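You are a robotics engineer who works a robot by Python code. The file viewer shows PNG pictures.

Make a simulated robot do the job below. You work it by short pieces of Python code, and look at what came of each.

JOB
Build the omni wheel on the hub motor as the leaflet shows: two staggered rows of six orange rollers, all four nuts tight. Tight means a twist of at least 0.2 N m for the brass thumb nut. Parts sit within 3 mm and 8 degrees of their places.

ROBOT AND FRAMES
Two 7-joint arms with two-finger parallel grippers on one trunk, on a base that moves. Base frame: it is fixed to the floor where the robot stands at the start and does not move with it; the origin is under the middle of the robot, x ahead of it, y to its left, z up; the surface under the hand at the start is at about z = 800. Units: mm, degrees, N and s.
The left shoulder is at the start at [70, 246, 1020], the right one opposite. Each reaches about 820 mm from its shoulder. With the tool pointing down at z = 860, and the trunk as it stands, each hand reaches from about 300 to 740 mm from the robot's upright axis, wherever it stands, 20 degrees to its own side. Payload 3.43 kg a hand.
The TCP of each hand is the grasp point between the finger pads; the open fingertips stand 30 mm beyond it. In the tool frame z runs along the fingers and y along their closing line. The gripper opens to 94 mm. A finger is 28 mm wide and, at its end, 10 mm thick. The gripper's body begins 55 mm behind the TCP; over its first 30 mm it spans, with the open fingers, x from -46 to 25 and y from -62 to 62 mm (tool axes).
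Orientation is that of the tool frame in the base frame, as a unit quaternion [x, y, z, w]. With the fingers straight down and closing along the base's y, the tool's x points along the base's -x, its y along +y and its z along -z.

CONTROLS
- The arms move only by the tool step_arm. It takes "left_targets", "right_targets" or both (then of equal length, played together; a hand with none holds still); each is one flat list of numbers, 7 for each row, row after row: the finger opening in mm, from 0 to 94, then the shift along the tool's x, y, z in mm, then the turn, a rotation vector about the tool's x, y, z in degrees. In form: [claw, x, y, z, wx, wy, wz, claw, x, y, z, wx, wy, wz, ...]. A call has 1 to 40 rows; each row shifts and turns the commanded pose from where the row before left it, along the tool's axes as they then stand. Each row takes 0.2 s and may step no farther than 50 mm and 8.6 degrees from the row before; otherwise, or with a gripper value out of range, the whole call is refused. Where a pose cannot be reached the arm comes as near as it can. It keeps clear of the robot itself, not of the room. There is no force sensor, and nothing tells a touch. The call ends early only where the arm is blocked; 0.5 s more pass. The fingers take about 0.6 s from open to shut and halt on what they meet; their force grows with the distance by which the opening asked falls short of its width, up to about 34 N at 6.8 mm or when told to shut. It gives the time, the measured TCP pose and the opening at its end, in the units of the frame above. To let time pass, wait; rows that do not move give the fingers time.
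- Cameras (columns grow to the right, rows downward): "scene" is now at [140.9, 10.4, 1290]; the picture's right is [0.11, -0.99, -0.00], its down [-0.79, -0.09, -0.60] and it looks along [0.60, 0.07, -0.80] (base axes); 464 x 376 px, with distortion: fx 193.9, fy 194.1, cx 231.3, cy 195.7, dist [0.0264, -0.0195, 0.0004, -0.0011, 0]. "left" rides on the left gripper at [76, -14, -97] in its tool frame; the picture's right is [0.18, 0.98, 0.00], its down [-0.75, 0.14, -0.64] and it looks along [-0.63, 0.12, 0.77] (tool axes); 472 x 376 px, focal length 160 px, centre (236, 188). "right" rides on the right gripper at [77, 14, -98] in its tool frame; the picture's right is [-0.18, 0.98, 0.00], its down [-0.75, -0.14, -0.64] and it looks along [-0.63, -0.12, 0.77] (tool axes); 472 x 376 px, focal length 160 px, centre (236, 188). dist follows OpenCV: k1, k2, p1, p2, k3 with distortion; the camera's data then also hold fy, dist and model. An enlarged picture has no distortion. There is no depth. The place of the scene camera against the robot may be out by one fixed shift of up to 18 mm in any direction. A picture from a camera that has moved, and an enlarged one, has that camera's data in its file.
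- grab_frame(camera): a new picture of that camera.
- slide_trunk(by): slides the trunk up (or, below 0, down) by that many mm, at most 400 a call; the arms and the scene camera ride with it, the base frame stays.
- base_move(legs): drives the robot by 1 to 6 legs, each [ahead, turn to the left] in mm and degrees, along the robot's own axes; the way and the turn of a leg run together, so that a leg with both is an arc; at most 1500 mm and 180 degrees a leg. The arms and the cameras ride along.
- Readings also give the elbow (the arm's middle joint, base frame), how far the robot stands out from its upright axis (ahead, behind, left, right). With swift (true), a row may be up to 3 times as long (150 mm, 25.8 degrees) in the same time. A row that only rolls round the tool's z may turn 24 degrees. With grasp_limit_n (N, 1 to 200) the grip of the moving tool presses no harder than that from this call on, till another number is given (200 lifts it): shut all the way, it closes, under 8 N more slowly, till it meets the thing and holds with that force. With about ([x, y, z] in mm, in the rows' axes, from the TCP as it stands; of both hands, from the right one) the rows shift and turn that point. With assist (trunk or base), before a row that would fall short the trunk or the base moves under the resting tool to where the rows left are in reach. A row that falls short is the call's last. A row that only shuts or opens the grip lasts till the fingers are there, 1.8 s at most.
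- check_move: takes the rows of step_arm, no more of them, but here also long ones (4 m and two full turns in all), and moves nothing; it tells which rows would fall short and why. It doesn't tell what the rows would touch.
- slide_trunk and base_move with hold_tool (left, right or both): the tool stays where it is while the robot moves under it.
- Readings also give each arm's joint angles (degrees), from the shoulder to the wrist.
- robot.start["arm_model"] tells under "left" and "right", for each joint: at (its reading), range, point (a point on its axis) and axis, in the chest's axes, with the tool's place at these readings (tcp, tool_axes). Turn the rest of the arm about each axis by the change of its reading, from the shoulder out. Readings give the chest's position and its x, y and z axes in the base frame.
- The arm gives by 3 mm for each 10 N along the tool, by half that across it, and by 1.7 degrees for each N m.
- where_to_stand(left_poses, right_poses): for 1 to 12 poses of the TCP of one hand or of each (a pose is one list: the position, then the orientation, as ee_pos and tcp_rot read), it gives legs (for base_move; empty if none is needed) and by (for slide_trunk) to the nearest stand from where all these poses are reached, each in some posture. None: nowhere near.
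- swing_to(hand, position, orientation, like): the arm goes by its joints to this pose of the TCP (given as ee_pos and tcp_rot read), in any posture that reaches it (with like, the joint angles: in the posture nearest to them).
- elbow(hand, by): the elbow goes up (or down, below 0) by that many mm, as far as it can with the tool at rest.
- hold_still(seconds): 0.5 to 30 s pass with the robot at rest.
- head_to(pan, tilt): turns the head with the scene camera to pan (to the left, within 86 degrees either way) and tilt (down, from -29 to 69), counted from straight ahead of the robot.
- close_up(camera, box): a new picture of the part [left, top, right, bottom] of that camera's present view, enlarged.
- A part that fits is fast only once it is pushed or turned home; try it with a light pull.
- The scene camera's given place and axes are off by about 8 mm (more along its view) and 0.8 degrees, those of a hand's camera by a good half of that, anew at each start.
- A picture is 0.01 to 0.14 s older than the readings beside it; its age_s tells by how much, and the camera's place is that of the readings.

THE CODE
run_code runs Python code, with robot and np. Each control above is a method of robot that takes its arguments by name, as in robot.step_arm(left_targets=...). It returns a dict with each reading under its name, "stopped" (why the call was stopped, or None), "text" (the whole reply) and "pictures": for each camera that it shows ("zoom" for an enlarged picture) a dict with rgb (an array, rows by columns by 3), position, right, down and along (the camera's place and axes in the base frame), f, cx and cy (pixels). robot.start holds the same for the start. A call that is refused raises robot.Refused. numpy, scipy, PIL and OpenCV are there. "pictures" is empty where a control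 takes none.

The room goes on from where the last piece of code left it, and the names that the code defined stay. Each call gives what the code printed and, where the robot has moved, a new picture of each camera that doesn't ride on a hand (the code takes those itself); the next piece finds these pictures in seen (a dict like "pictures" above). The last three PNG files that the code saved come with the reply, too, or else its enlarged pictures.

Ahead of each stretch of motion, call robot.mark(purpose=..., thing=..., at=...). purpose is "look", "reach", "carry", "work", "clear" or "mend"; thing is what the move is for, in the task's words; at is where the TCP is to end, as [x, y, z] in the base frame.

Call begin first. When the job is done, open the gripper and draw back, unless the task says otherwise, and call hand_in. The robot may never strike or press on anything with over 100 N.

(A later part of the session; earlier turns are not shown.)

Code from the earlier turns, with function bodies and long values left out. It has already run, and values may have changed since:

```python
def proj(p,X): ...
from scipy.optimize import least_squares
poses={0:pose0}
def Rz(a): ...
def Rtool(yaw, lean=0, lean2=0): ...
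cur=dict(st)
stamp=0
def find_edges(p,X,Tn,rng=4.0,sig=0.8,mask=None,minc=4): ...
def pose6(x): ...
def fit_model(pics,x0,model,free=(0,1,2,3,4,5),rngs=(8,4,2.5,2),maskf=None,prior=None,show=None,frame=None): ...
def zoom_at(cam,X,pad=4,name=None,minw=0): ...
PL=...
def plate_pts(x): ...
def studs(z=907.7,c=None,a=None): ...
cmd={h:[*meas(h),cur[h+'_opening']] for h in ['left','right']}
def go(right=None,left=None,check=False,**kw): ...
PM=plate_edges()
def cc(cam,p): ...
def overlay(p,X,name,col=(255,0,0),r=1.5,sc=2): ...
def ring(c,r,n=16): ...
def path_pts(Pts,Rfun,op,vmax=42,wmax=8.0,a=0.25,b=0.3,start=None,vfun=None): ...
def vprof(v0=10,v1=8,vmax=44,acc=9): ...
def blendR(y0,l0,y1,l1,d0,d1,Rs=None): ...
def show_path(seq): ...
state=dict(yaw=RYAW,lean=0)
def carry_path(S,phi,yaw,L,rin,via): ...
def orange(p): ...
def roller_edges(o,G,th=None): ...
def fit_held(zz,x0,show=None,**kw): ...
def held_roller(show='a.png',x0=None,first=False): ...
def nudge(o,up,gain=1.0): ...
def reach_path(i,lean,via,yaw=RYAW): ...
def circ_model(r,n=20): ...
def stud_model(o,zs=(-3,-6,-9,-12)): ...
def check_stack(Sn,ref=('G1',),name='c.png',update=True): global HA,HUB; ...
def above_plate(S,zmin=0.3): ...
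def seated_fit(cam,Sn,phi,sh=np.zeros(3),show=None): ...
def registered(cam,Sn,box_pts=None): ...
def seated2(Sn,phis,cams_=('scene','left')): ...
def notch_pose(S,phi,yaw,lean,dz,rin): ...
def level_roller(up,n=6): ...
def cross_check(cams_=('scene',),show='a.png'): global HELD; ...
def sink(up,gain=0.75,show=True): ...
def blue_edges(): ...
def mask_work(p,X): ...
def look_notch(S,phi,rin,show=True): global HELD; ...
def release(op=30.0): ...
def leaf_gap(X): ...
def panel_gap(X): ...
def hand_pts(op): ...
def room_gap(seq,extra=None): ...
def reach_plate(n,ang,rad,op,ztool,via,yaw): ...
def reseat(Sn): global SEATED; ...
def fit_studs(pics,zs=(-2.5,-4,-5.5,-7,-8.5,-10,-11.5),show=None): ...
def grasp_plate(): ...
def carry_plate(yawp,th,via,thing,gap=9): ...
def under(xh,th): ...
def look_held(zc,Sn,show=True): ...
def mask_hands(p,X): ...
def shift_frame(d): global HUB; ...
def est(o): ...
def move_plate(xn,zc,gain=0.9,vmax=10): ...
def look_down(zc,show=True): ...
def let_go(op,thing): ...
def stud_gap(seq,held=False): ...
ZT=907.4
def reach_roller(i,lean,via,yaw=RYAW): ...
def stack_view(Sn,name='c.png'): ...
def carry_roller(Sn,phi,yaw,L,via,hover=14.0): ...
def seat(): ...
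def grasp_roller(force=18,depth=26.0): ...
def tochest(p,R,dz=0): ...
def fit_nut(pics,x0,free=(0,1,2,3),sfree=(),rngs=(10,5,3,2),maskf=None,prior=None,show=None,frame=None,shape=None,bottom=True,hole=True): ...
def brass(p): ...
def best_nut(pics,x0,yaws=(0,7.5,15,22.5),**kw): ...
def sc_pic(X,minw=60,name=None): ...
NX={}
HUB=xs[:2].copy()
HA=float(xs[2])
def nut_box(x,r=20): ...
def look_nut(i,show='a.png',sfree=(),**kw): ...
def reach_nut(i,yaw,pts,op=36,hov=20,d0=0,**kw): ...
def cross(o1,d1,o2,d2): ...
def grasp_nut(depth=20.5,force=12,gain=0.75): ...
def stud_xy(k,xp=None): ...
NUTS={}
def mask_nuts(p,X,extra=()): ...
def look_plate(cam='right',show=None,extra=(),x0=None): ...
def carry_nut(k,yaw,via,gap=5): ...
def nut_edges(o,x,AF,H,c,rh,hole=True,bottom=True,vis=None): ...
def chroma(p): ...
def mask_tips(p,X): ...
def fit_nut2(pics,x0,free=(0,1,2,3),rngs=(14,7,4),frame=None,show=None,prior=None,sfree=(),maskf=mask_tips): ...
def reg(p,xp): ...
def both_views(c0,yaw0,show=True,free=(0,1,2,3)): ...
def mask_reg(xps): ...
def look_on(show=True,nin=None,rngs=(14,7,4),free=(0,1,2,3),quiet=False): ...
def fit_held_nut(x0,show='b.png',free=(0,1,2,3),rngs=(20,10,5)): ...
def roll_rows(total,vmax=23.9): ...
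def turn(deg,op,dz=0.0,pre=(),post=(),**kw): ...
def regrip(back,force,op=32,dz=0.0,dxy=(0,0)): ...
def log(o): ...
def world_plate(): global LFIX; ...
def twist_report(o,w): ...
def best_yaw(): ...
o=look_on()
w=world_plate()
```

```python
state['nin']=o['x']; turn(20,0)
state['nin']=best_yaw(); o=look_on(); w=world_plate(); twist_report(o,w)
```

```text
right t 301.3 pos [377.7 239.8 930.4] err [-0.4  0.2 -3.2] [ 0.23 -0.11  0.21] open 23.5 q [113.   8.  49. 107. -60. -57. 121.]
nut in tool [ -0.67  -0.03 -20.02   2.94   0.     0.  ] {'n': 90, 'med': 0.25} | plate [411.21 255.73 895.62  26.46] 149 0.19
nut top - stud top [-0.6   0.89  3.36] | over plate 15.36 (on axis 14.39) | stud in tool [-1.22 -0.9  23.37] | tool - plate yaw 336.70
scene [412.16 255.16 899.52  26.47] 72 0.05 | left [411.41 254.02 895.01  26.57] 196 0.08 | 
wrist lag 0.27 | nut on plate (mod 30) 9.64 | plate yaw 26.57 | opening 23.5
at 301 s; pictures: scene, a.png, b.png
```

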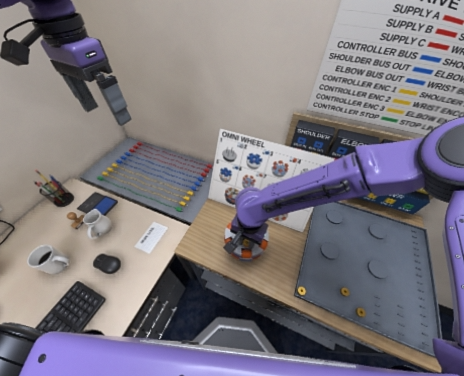

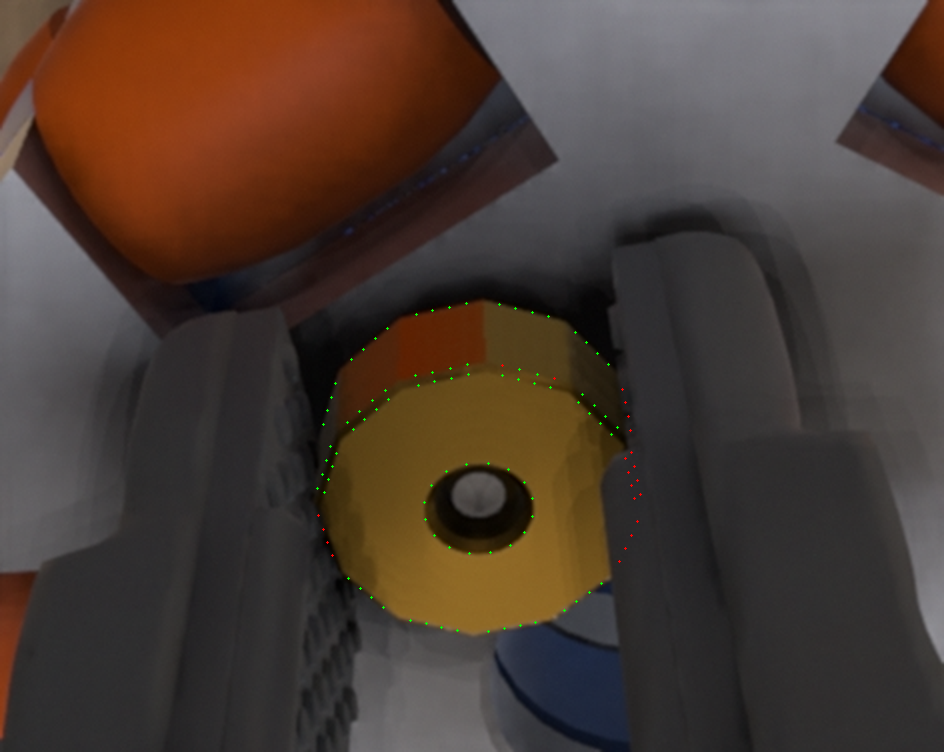

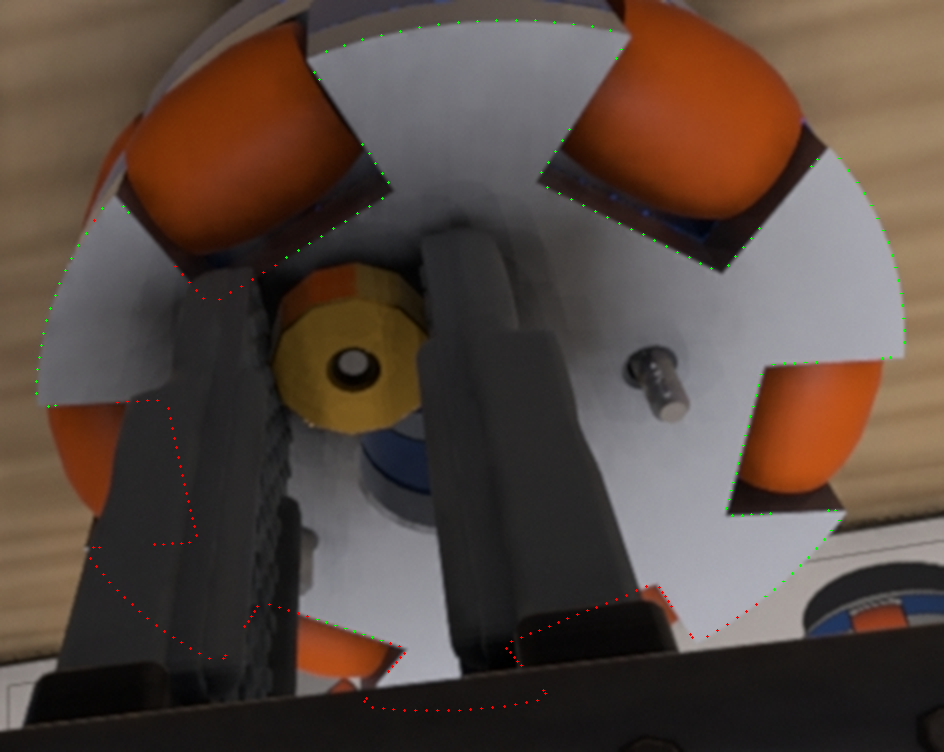

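```python
o_t=o; let_go(36,'brass thumb nut')
state['nin']=o['x']; state['nin']=best_yaw(); o=look_on(); w=world_plate(); twist_report(o,w)
print('spring of the wrist',round(((o_t['ty']-o_t['xp'][3])-(o['ty']-o['xp'][3])+180)%360-180,2))
```

```text
right t 301.9 pos [379.3 238.  931.9] err [ 1.2 -1.6 -1.7] [ 0.23 -0.11 -0.02] open 35.9 q [113.   8.  49. 107. -60. -57. 121.]
nut in tool [  0.37  -1.18 -20.6    2.92   0.     0.  ] {'n': 103, 'med': 0.23} | plate [411.65 255.85 895.96  26.51] 160 0.19
nut top - stud top [-0.65  0.9   3.42] | over plate 15.42 (on axis 14.36) | stud in tool [-0.24  0.24 24.02] | tool - plate yaw 336.45
scene [411.54 255.59 899.77  26.5 ] 77 0.05 | left [410.58 254.26 895.39  26.58] 201 0.08 | 
wrist lag 0.03 | nut on plate (mod 30) 9.37 | plate yaw 26.58 | opening 35.9
spring of the wrist 0.25
at 302 s; pictures: scene, a.png, b.png
```

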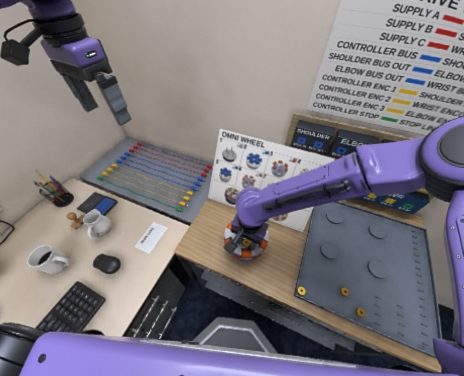

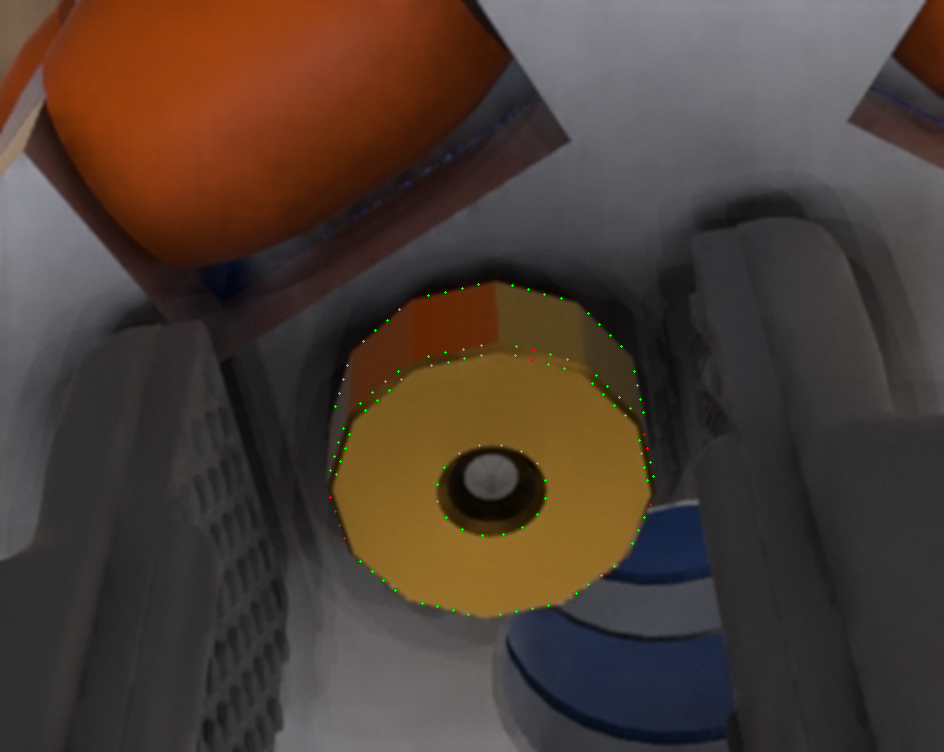

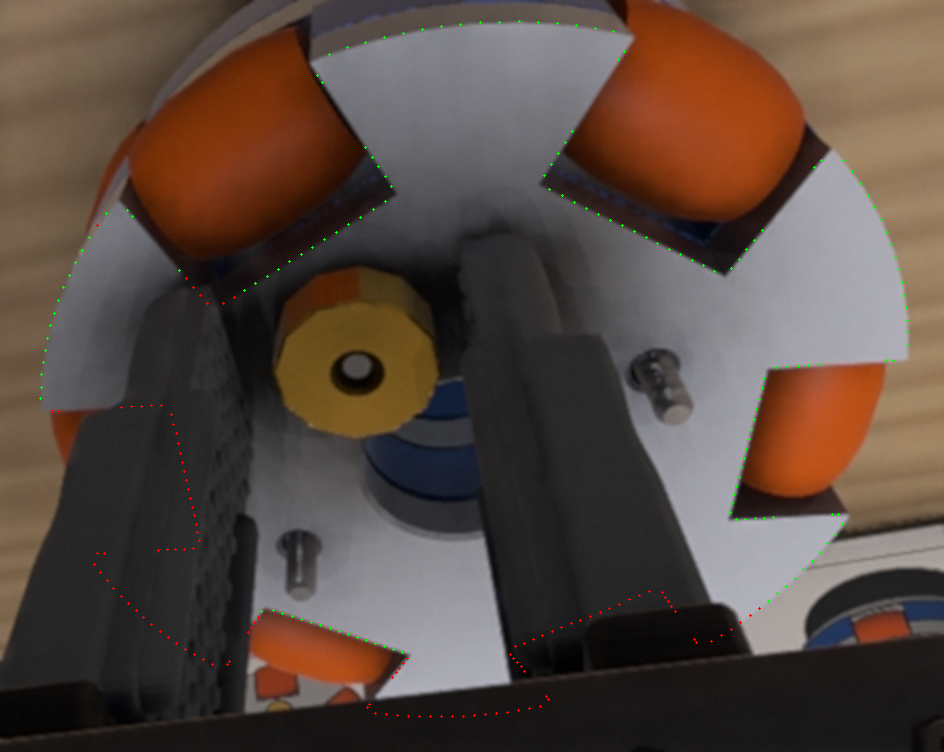

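```python
def centre(o,gain=0.6):
    R=poses[stamp]['right'][1]; return gain*(R@(o['x'][:3]*[1,-1,0]))[:2]
robot.mark(purpose='work',thing='brass thumb nut',at=list(map(float,cmd['right'][0])))
pre=regrip(60+o['x'][3],200,op=36,dxy=centre(o))[1:]
turn(15,0,pre=pre,grasp_limit_n=200)
state['nin']=np.array([0,0,-20.6,0,0,0]); state['nin']=best_yaw(); o=look_on(); w=world_plate(); twist_report(o,w)
```

```text
right t 304.6 pos [378.  239.5 931.7] err [ 0.2 -0.8 -1.9] [ 0.31 -0.11  0.27] open 23.1 q [106.  13.  54. 107. -65. -65.  77.]
nut in tool [ -0.3   -0.01 -20.51   0.35   0.     0.  ] {'n': 92, 'med': 0.27} | plate [410.95 256.31 895.76  26.45] 135 0.16
nut top - stud top [-0.58  0.59  3.34] | over plate 15.34 (on axis 15.31) | stud in tool [-0.19 -0.82 23.85] | tool - plate yaw 24.72
scene [411.8  255.27 895.66  26.56] 74 0.08 | left [410.8  253.94 895.55  26.6 ] 194 0.08 | 
wrist lag 0.41 | nut on plate (mod 30) 25.07 | plate yaw 26.60 | opening 23.1
at 305 s; pictures: scene, a.png, b.png
```

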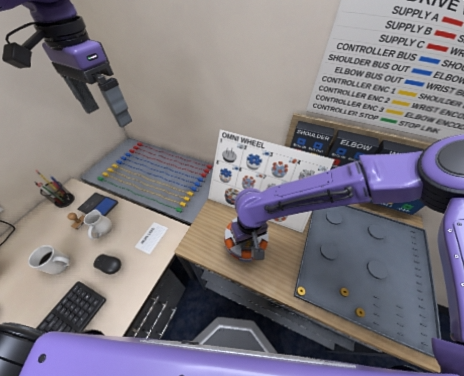

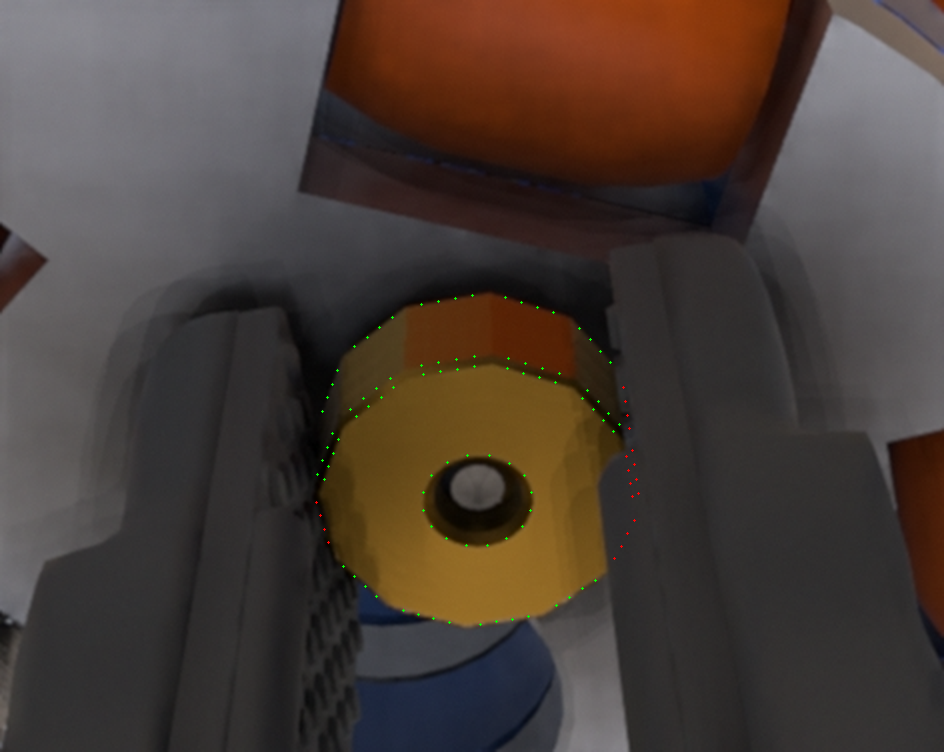

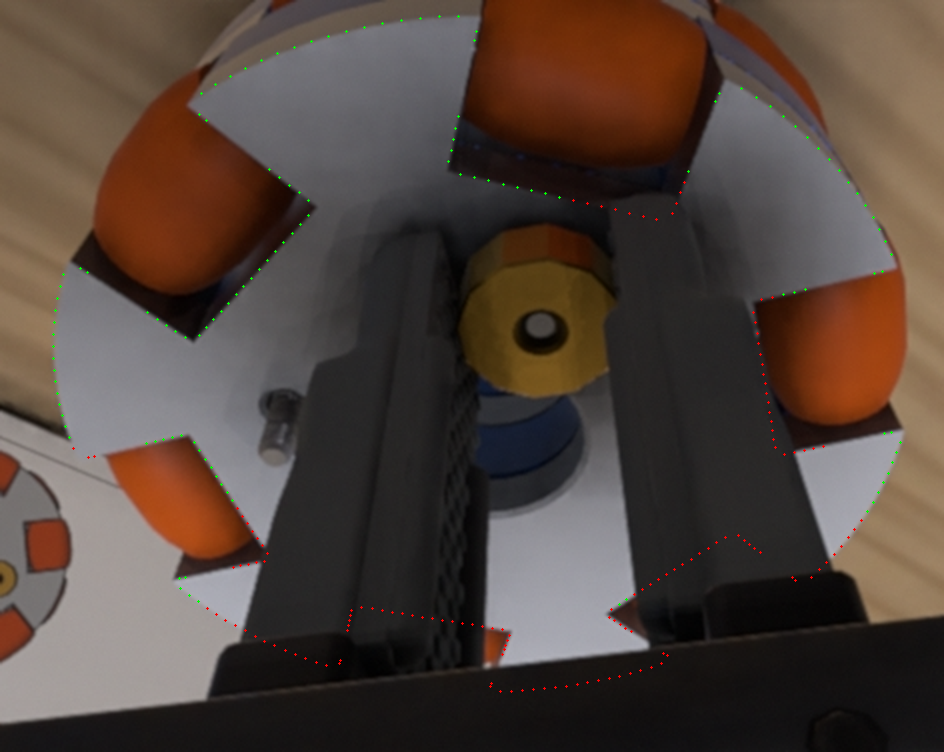

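```python
def tstep(deg,show=False):
    global o,w
    state['nin']=o['x']; turn(deg,0); state['nin']=best_yaw(); o=look_on(show=show); w=world_plate(); twist_report(o,w)
tstep(20,show=True)
```

```text
right t 306.0 pos [377.9 239.6 931.7] err [ 0.1 -0.7 -1.9] [ 0.03 -0.11  0.19] open 23.1 q [109.  11.  52. 107. -63. -62.  96.]
nut in tool [ -0.27  -0.02 -20.45   0.15   0.     0.  ] {'n': 92, 'med': 0.31} | plate [411.16 255.34 895.02  26.66] 158 0.23
nut top - stud top [-0.62  0.91  3.47] | over plate 15.47 (on axis 15.14) | stud in tool [-0.33 -1.08 23.92] | tool - plate yaw 4.39
scene [411.65 255.02 899.5   26.63] 83 0.05 | left [410.79 253.95 895.52  26.7 ] 195 0.07 | 
wrist lag 0.17 | nut on plate (mod 30) 4.53 | plate yaw 26.70 | opening 23.1
at 306 s; pictures: scene, a.png, b.png
```

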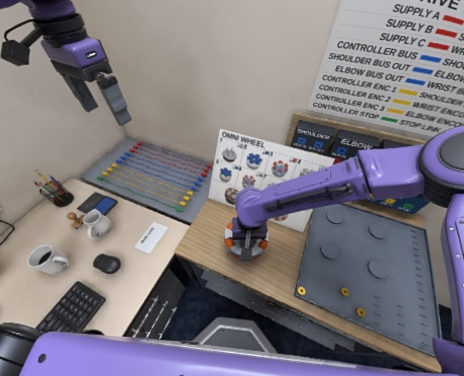

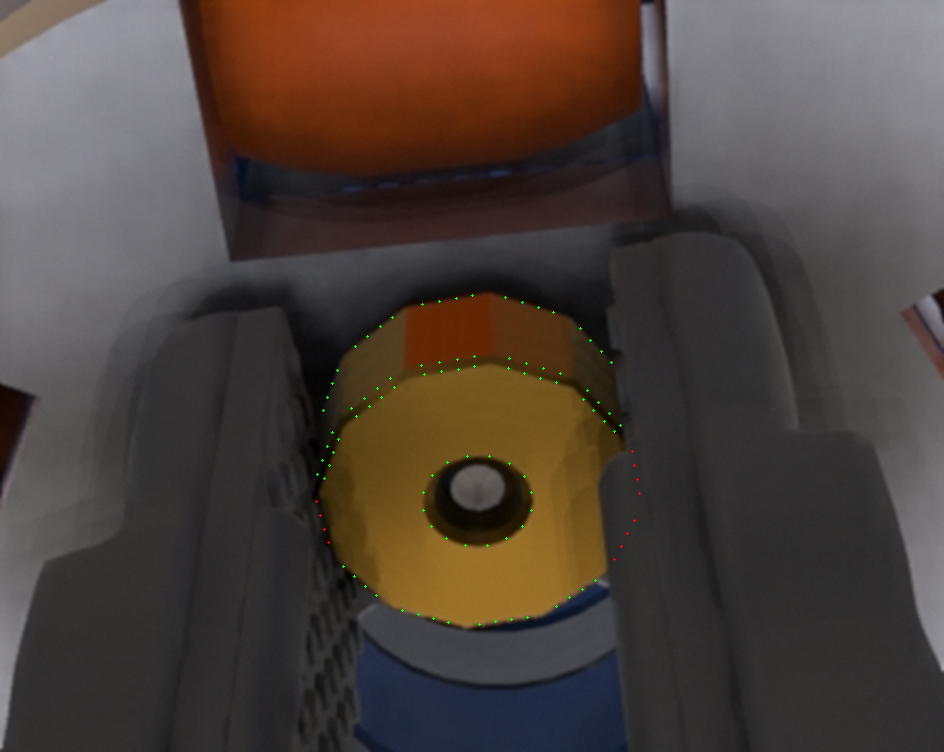

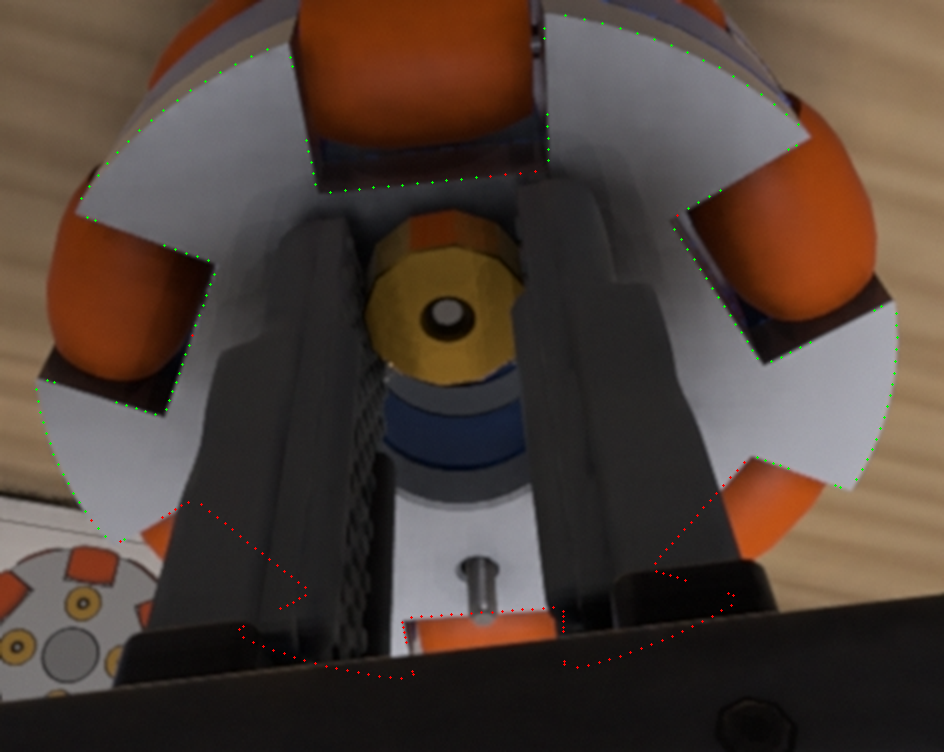

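```python
def stud_gauge(o,show=None):
    """depth of the stud's tip below the nut's top, from the tip's disc seen in the hole"""
    p=o['pn']; t,R,_=poses[p['stamp']]['right']; F=(t,R@np.diag([1.,-1,-1])); tn,Rn=pose6(o['x']); Fn=(F[0]+F[1]@tn,F[1])
    x,info=fit_model([p],[0,0,-3.0,0,0,0],circ_model(1.95,24),free=(1,2),rngs=(5,3,2),frame=Fn,show=show); return x[2],x[1],info['med']
for oo in (o_t,o): print(np.round(stud_gauge(oo,'c.png'),2))
HIST=[]
def tstep(deg,show=False):
    global o,w
    state['nin']=o['x']; turn(deg,0); state['nin']=best_yaw(); o=look_on(show=show); w=world_plate(); twist_report(o,w); print('gauge',np.round(stud_gauge(o),2)); HIST.append((o,w,state['yaw']))
tstep(25,show=True)
```

```text
[-1.78 -0.03  0.6 ]
[-1.71 -0.03  0.58]
right t 307.0 pos [378.  239.8 931.7] err [ 0.2 -0.5 -1.9] [0.11 0.12 0.62] open 23.1 q [112.   9.  49. 107. -60. -58. 118.]
nut in tool [ -0.15  -0.03 -20.36   0.54   0.     0.  ] {'n': 91, 'med': 0.23} | plate [411.16 255.76 895.78  26.65] 148 0.18
nut top - stud top [-0.79  1.09  3.42] | over plate 15.42 (on axis 14.21) | stud in tool [-0.82 -1.14 23.78] | tool - plate yaw 339.84
scene [411.91 255.24 899.38  26.68] 77 0.06 | left [411.11 254.04 895.23  26.76] 194 0.07 | 
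wrist lag 0.68 | nut on plate (mod 30) 10.38 | plate yaw 26.76 | opening 23.1
gauge [-1.67  0.02  0.47]
at 307 s; pictures: scene, c.png, a.png, b.png
```

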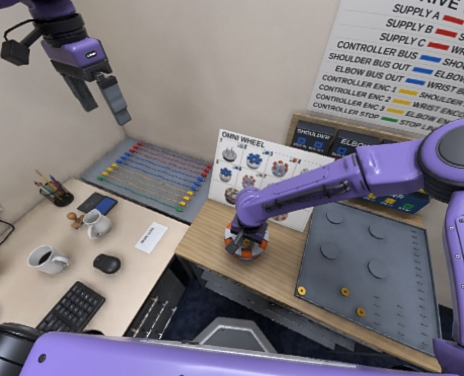

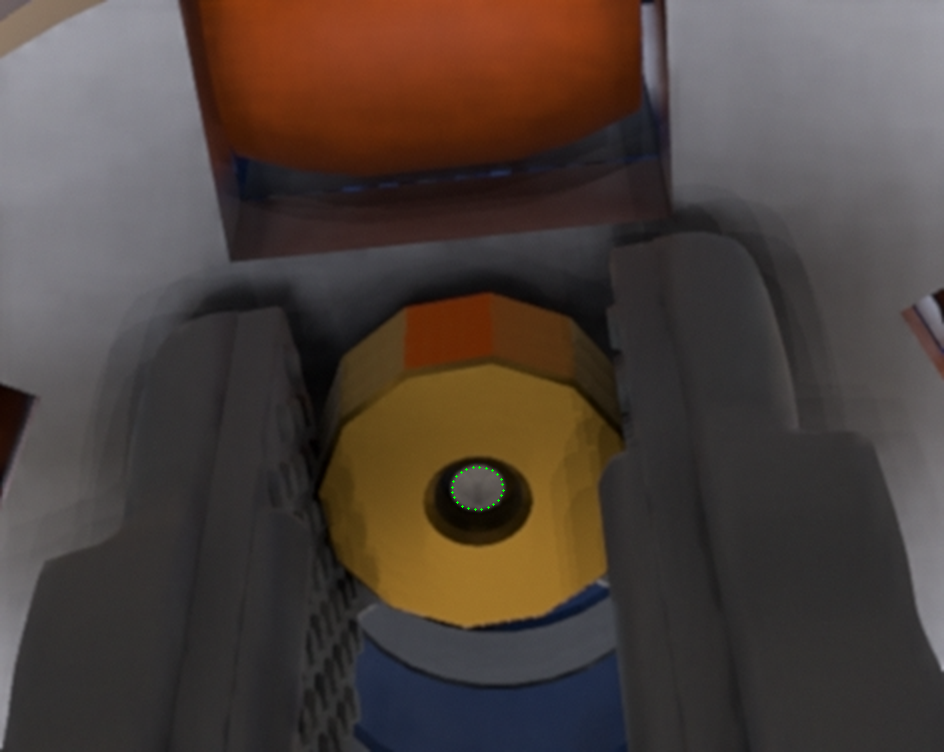

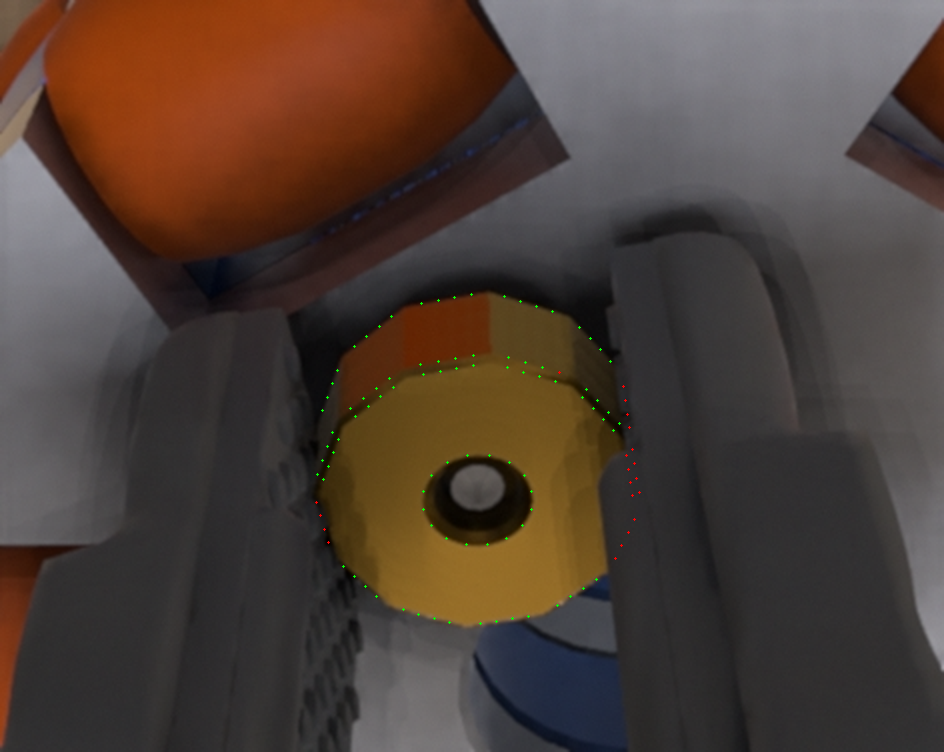

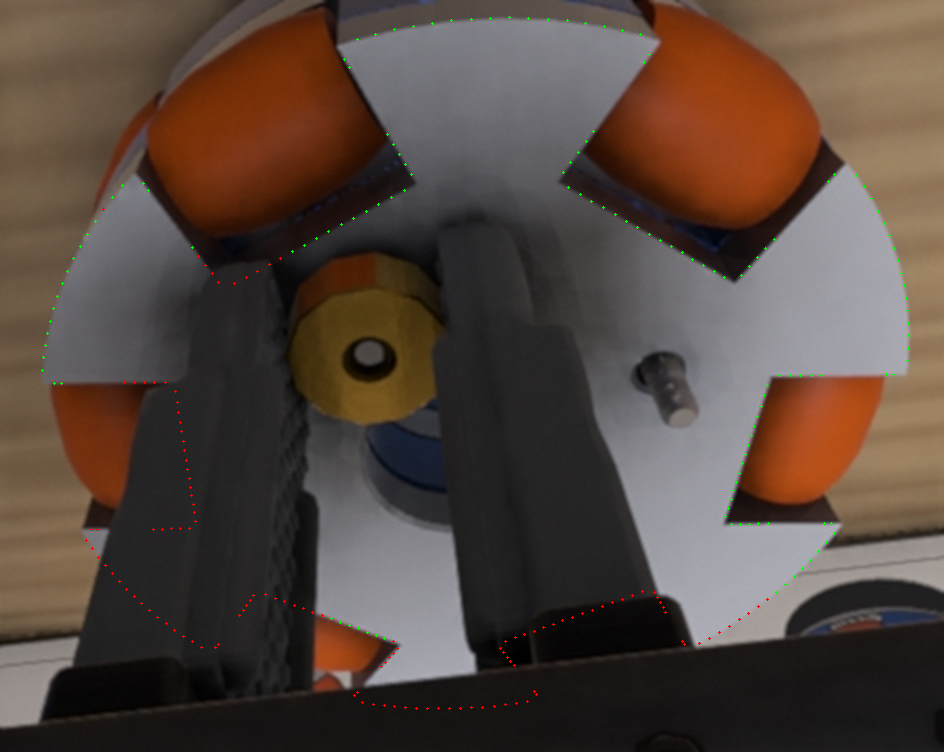

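```python
tstep(20,show=True)
```

```text
right t 308.0 pos [378.3 239.8 932. ] err [ 0.5 -0.5 -1.6] [ 0.09 -0.24  0.53] open 23.7 q [115.   6.  46. 107. -58. -54. 136.]
nut in tool [  0.17  -0.   -20.83 -17.63   0.     0.  ] {'n': 96, 'med': 0.25} | plate [411.27 256.01 896.34  26.7 ] 171 0.15
nut top - stud top [-0.66  1.2   3.26] | over plate 15.26 (on axis 13.71) | stud in tool [-0.75 -1.02 24.09] | tool - plate yaw 319.76
scene [411.84 255.38 899.58  26.72] 76 0.04 | left [410.81 254.04 895.37  26.76] 195 0.08 | 
wrist lag 0.60 | nut on plate (mod 30) 2.12 | plate yaw 26.76 | opening 23.7
gauge [-1.64 -0.07  0.56]
at 308 s; pictures: scene, a.png, b.png
```

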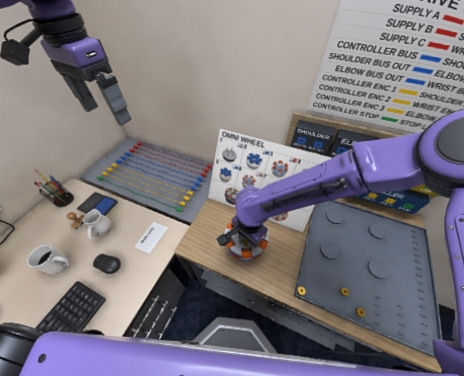

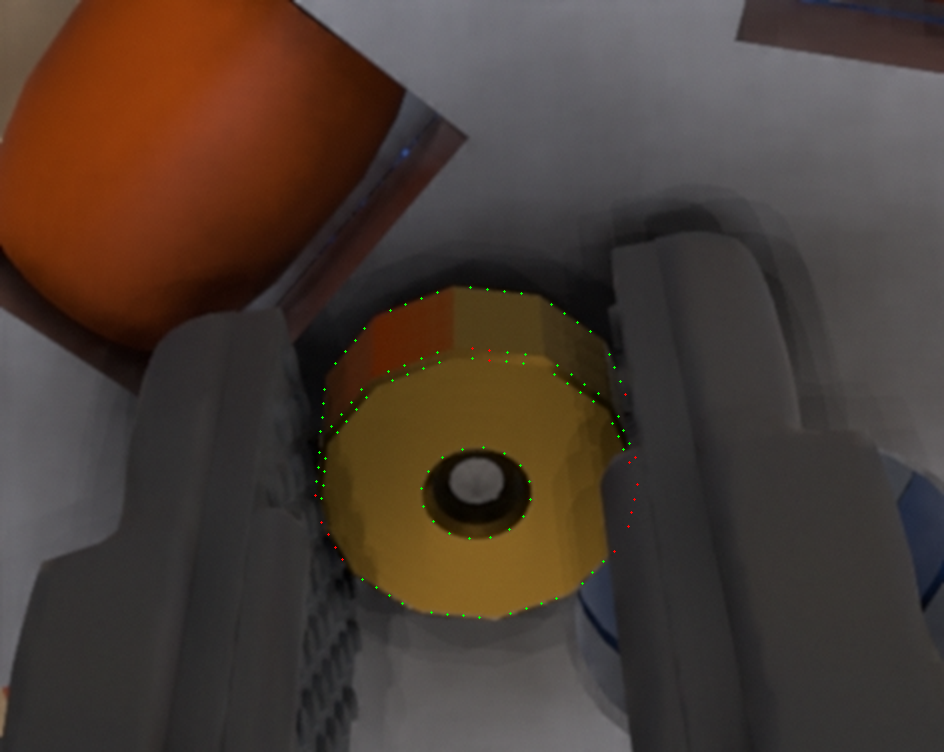

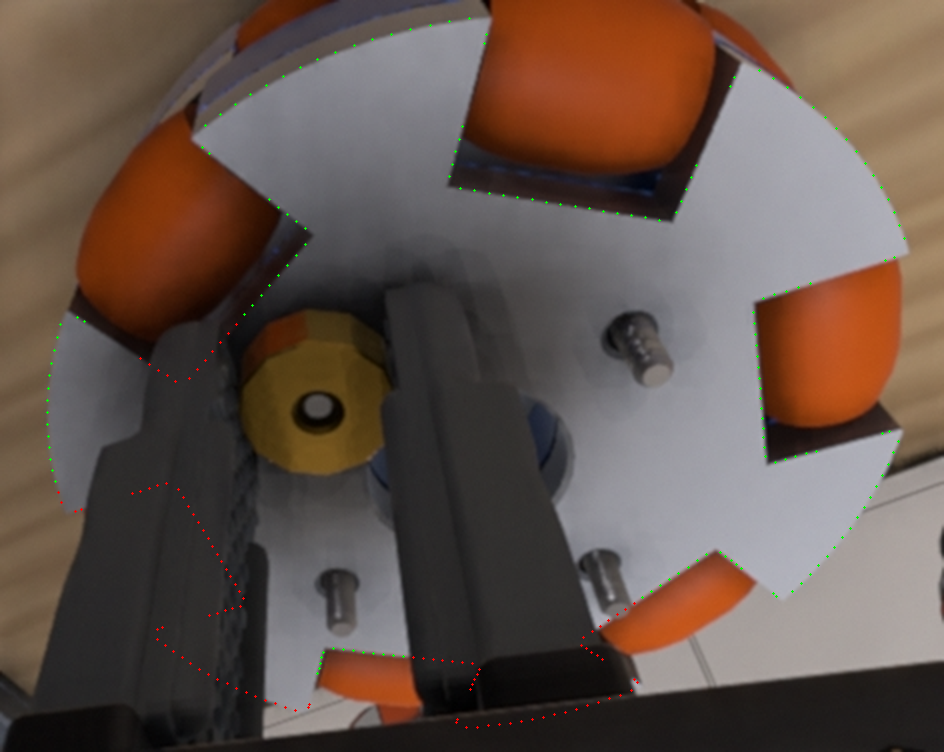

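```python
o_t=o; let_go(36,'brass thumb nut')
state['nin']=o['x']; state['nin']=best_yaw(); o=look_on(show=False); w=world_plate(); twist_report(o,w)
print('spring of the wrist',round(((o_t['ty']-o_t['xp'][3])-(o['ty']-o['xp'][3])+180)%360-180,2))
NUTS[0]=o['c'].copy(); NREC={0:dict(o=o,w=w)}
def look_nut(i,show='a.png'):
    z=zoom_at('right',nut_box(NX[i]),minw=80); p=cc('right',z)
    x,info=fit_nut2([p],NX[i],rngs=(28,14,7,4),show=show)
    t,R,_=poses[stamp]['right']; v=R.T@(x[:3]-t); print('nut',i+1,x.round(2),info,'in tool',v.round(2))
    assert info['med']<0.4 and info['n']>60 and np.abs(x[:3]-NX[i][:3]).max()<5
    NX[i]=x; state['v']=v; return p
def leave(): 
    p0=cmd['right'][0]; return [p0+[0,0,20],p0+[2,-6,50]]
print(state['yaw'])
reach_nut(2,143.3,leave()+[np.array([430,40,960.]),NX[2][:3]+[4,15,85]],d0=8)
pn=look_nut(2)
```

```text
right t 309.4 pos [378.8 239.5 932.4] err [ 1.  -0.8 -1.2] [ 0.1  -0.13  0.06] open 35.7 q [115.   6.  46. 107. -57. -54. 136.]
nut in tool [ -0.31   0.34 -21.01  12.76   0.     0.  ] {'n': 100, 'med': 0.22} | plate [411.47 255.5  895.92  26.74] 176 0.16
nut top - stud top [-0.68  1.2   3.34] | over plate 15.34 (on axis 13.76) | stud in tool [-1.26 -1.35 24.35] | tool - plate yaw 319.18
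scene [411.99 255.23 899.63  26.68] 74 0.05 | left [410.95 253.92 895.32  26.77] 192 0.06 | 
wrist lag 0.03 | nut on plate (mod 30) 1.94 | plate yaw 26.77 | opening 35.7
spring of the wrist 0.57
-14.082205703153278
23 rows: every row is in reach
right t 314.4 pos [425.8 -96.  871.4] err [0.6 0.2 0.1] [ 0.04 -0.25 -0.28] open 35.7 q [116.  92.  27. 132. -97. -75. -50.]
nut 3 [424.43 -96.85 820.21  23.92   0.     0.  ] {'n': 97, 'med': 0.18} in tool [-0.77  1.8  51.08]
at 314 s; pictures: scene, a.png
```

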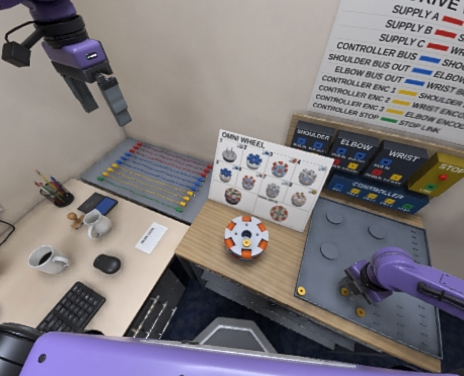

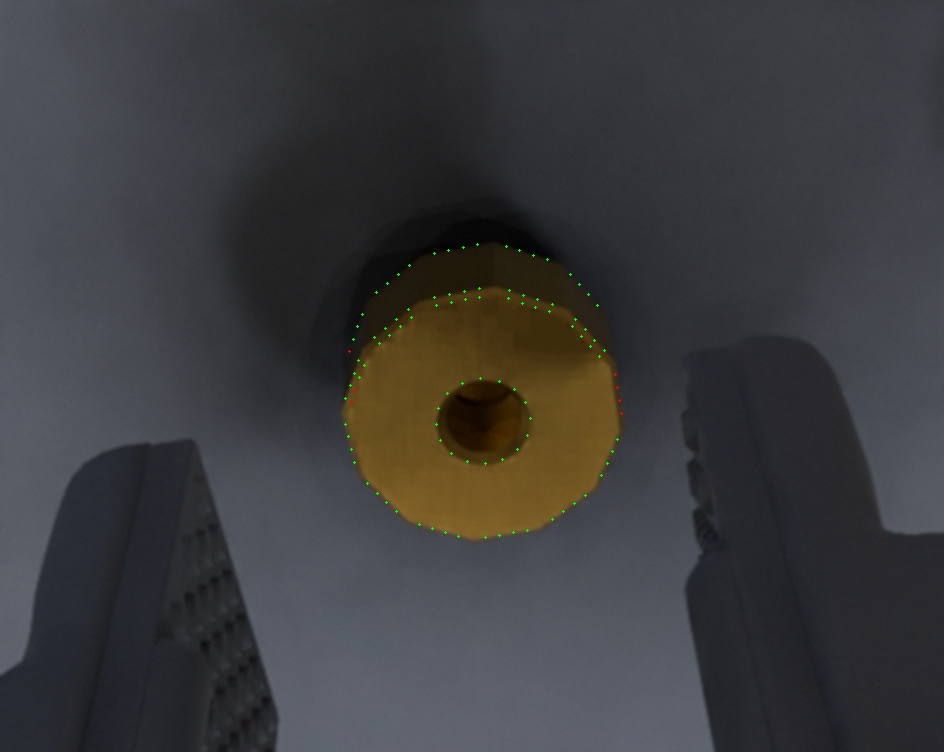

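```python
def registered4(cam):
    x0=state.get('wp_'+cam); z=zoom_at(cam,np.r_[plate_pts(x0),studs(ZT+8)],pad=6); p=cc(cam,z)
    ex=[stud_xy(k,x0)+[0,0,3.5] for k in NUTS]
    xp,ip=fit_model([p],x0,PM,maskf=lambda p_,X:mask_nuts(p_,X,ex),rngs=(10,5,2.5,2)); print(cam,xp.round(2),ip['n'],round(ip['med'],2)); state['wp_'+cam]=np.r_[xp[:4],0,0]
    t,R=pose6(xp); t0,R0=pose6(PL['S4']); dR=Rz(PL['S4'][3]-xp[3])
    return {**p,'position':t0+dR@(p['position']-t),'right':dR@p['right'],'down':dR@p['down'],'along':dR@p['along']}
def refit_studs(show=('b.png','c.png')):
    global HUB,HA
    pics=[registered4(c) for c in('scene','left')]; x=np.array([*HUB,HA,2.95]); ks=[k for k in range(4) if k not in NUTS]; zs=(-2,-3.2,-4.4,-5.6,-6.8,-8)
    def pts(p,x):
        X=[]
        for c in studs(ZT,x[:2],x[2])[ks]:
            d=c-p['position']; d[2]=0; d/=np.linalg.norm(d); n=np.array([-d[1],d[0],0]); X+=[c+s*x[3]*n+[0,0,z] for z in zs for s in(-1,1)]
        return np.array(X)
    for rg in(4,2.5,2):
        F=[find_edges(p,pts(p,x),np.tile([0,0,1.],(2*len(ks)*len(zs),1)),rg) for p in pics]
        s=least_squares(lambda y:np.concatenate([((proj(p,pts(p,y))-q)*n).sum(1)[ok] for p,(q,n,ok) in zip(pics,F)]+[[(y[3]-2.95)*30,(y[2]-HA)*(1 if len(ks)<3 else 0.01)]]),x,loss='cauchy',f_scale=0.5); x=s.x
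    for p,nm in zip(pics,show): overlay(p,np.r_[pts(p,x),np.concatenate([ring(c,2.0,8) for c in studs(ZT,x[:2],x[2])])],nm,r=1)
    print('studs',x.round(2),len(s.fun),np.median(np.abs(s.fun)).round(2)); HUB=x[:2].copy(); HA=float(x[2]); return pics
pics=refit_studs()
x,info,p=grasp_nut(force=16)
```

```text
scene [411.77 255.42 897.66  26.68   0.03  -0.23] 269 0.05
left [411.21 253.92 895.56  26.68   0.16  -0.39] 263 0.07
studs [411.16 256.79  26.6    2.96] 70 0.11
move [ -1.3  -0.7 -30.6]
right t 316.7 pos [423.8 -96.6 837.8] err [-0.1  0.3 -2.9] [-0.07 -0.22 -0.39] open 23.6 q [ 111.   83.   24.  128. -103.  -63.  -48.]
held [ -0.53  -0.01 -17.45   0.65   0.     0.  ] {'n': 85, 'med': 0.16}
at 317 s; pictures: scene, c.png, b.png
```

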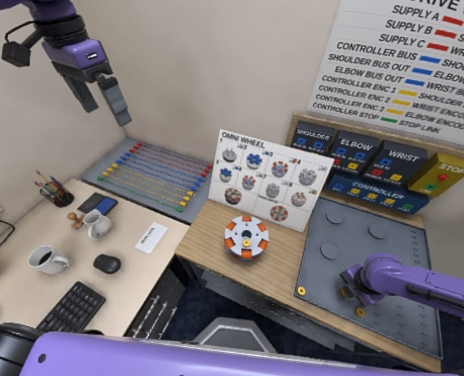

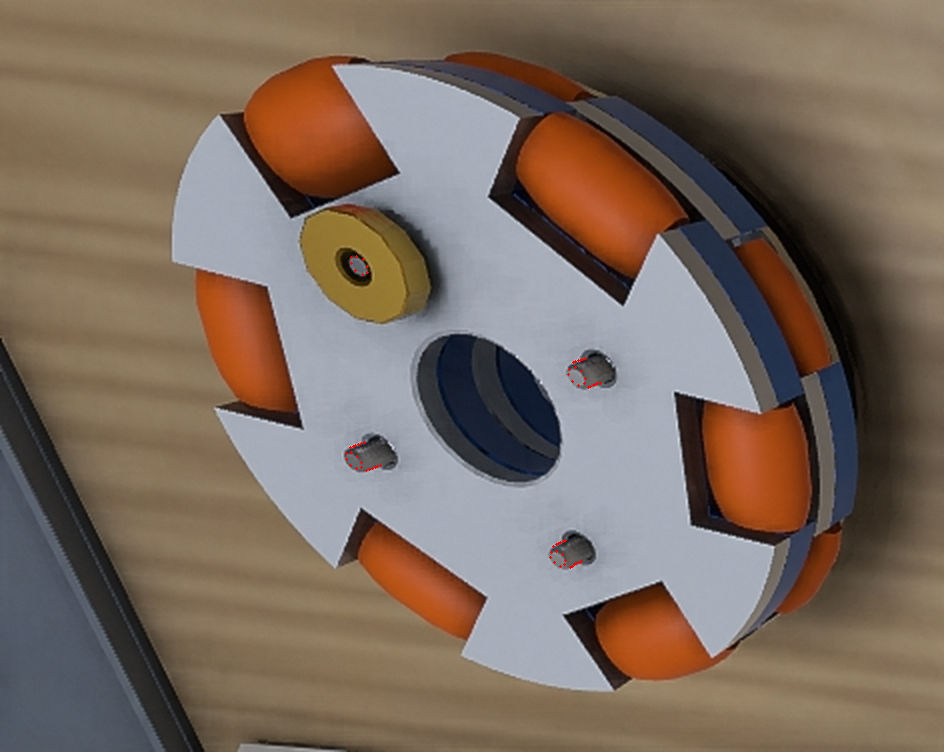

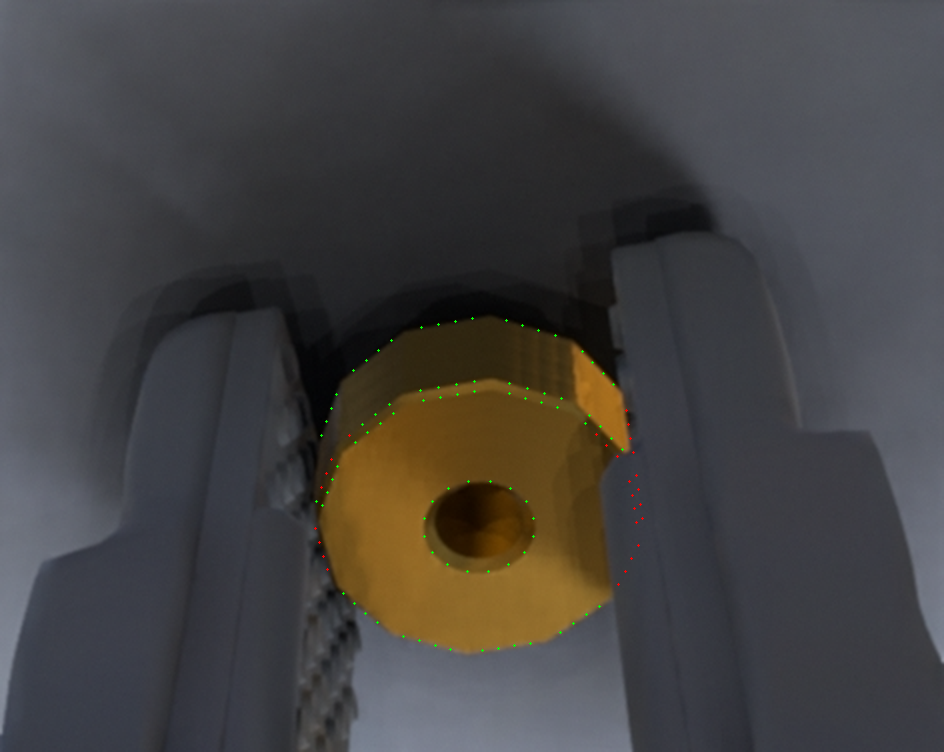

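```python
NH=15.0
def carry_nut(k,yaw,via,gap=4):
    p0,R0,_=cmd['right']; n=state['nin']; R1=Rtool(yaw); ph=stud_xy(k)+[0,0,gap+NH]-R1@(n[:3]*[1,-1,-1])
    seq=path_pts([p0+[0,0,15],p0+[3,3,55]]+via(ph)+[ph+[0,0,10],ph],blendR(state['yaw'],0,yaw,0,12,10),0,vfun=vprof(v0=8,v1=3,acc=8))
    low=min(p_[2]+n[2]-NH-(911 if NUTS else ZT) for p_,_,_ in seq if np.linalg.norm(p_[:2]-HUB)<105 and np.linalg.norm(p_[:2]-ph[:2])>8)
    r=go(seq,check=True); print('over the studs',round(low,1),room_gap(seq))
    if 'every row is in reach' not in r['text'] or low<4 or min(room_gap(seq))<10: show_path(seq); raise RuntimeError('reach')
    robot.mark(purpose='carry',thing='brass thumb nut',at=list(map(float,ph-[0,0,gap+8])))
    go(seq); state.update(yaw=yaw,k=k)
carry_nut(2,279,lambda ph:[[450,60,965],ph+[2,-25,28]])
o=look_on(); print(cur["right joints allow a turn about the tool's z of"])
```

```text
21 rows: every row is in reach
over the studs 15.8 (np.float64(116.3), np.float64(228.5))
right t 321.4 pos [443.7 272.5 942.2] err [ 0.4 -0.9 -1.6] [ 0.03 -0.32  0.08] open 23.6 q [  96.   15.   65.   92.  -62.  -79. -158.]
nut in tool [ -0.82   0.03 -17.87   1.19   0.     0.  ] {'n': 81, 'med': 0.2} | plate [411.69 254.39 895.86  26.67] 182 0.19
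nut top - stud top [ 1.21  0.8  16.85] | over plate 28.85 (on axis 27.75) | stud in tool [-1.42 -1.44 34.71] | tool - plate yaw 252.36
[270.0, -20.0]
at 321 s; pictures: scene, a.png, b.png
```

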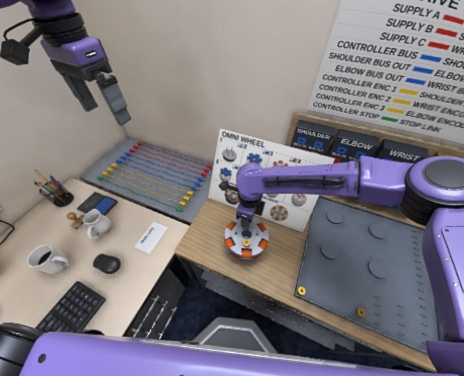

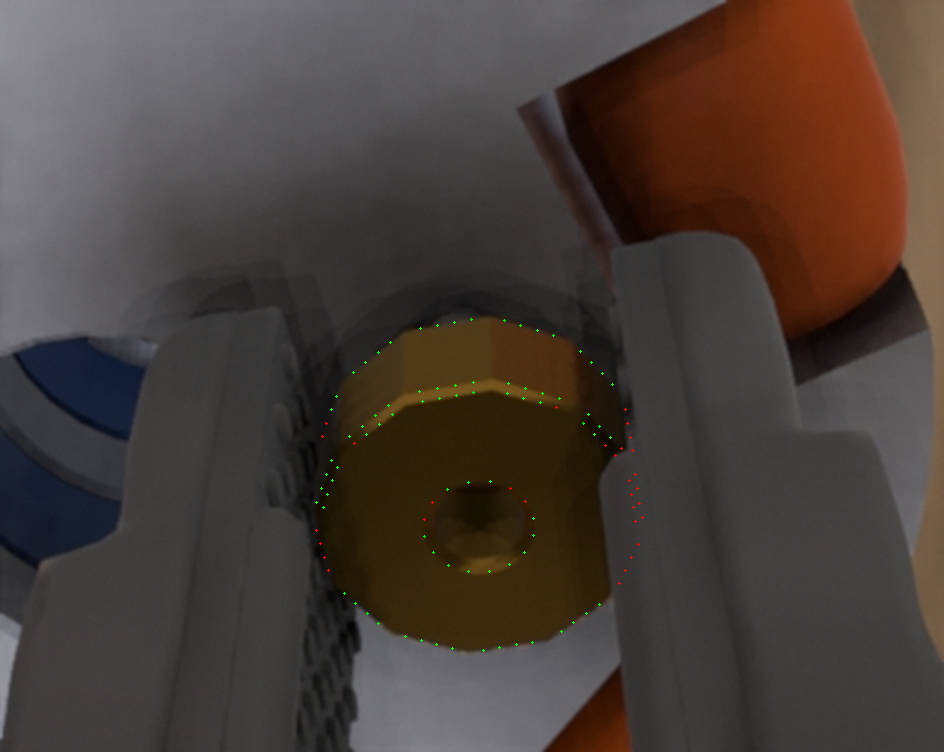

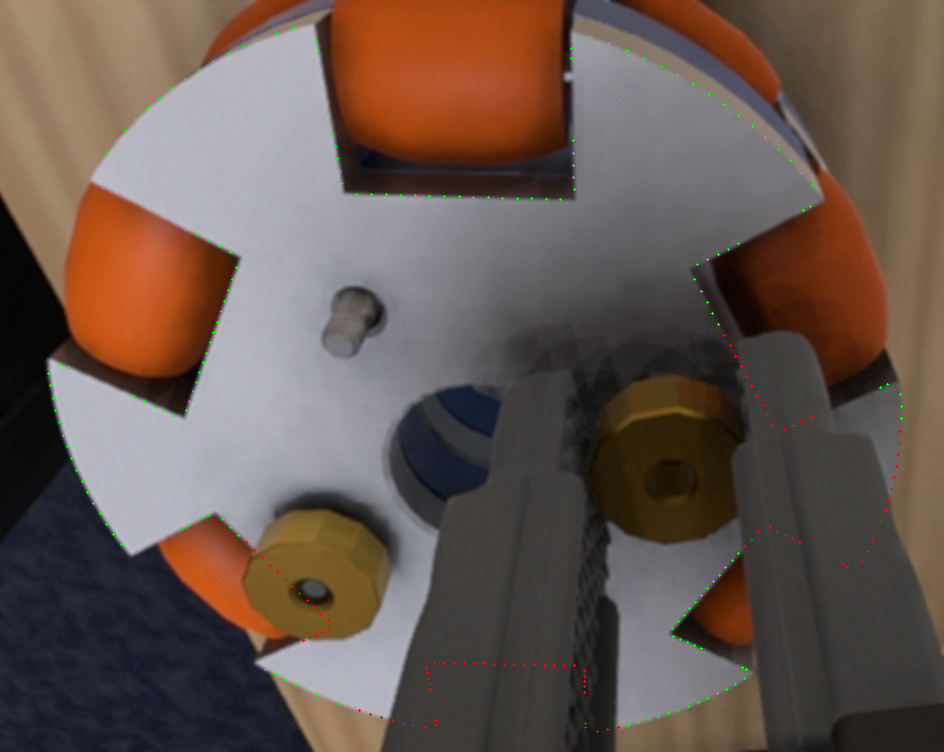

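```python
def lower_nut(top,gain=0.7):
    """bring the nut's top to that height over the stud's top"""
    global o
    p0,R0,_=cmd['right']; d=np.r_[-gain*o['d'][:2],0]; dz=top-o['d'][2]; state['nin']=o['x']
    fr=(0.1,0.55,1) if np.linalg.norm(d)>0.5 else (0.4,0.8,1)
    go([(p0+d+[0,0,dz*f],R0,0) for f in fr]); o=look_on()
lower_nut(12.5)
```

```text
right t 322.4 pos [443.6 273.5 938.4] err [ 1.2  0.6 -1.1] [ 0.03 -0.32  0.08] open 23.6 q [  96.   15.   65.   92.  -62.  -79. -158.]
nut in tool [ -0.78   0.01 -17.81   1.19   0.     0.  ] {'n': 87, 'med': 0.19} | plate [412.58 254.8  895.9   26.72] 180 0.19
nut top - stud top [ 0.37  0.96 12.68] | over plate 24.68 (on axis 23.34) | stud in tool [-1.66 -0.6  30.49] | tool - plate yaw 252.38
at 322 s; pictures: scene, a.png, b.png
```

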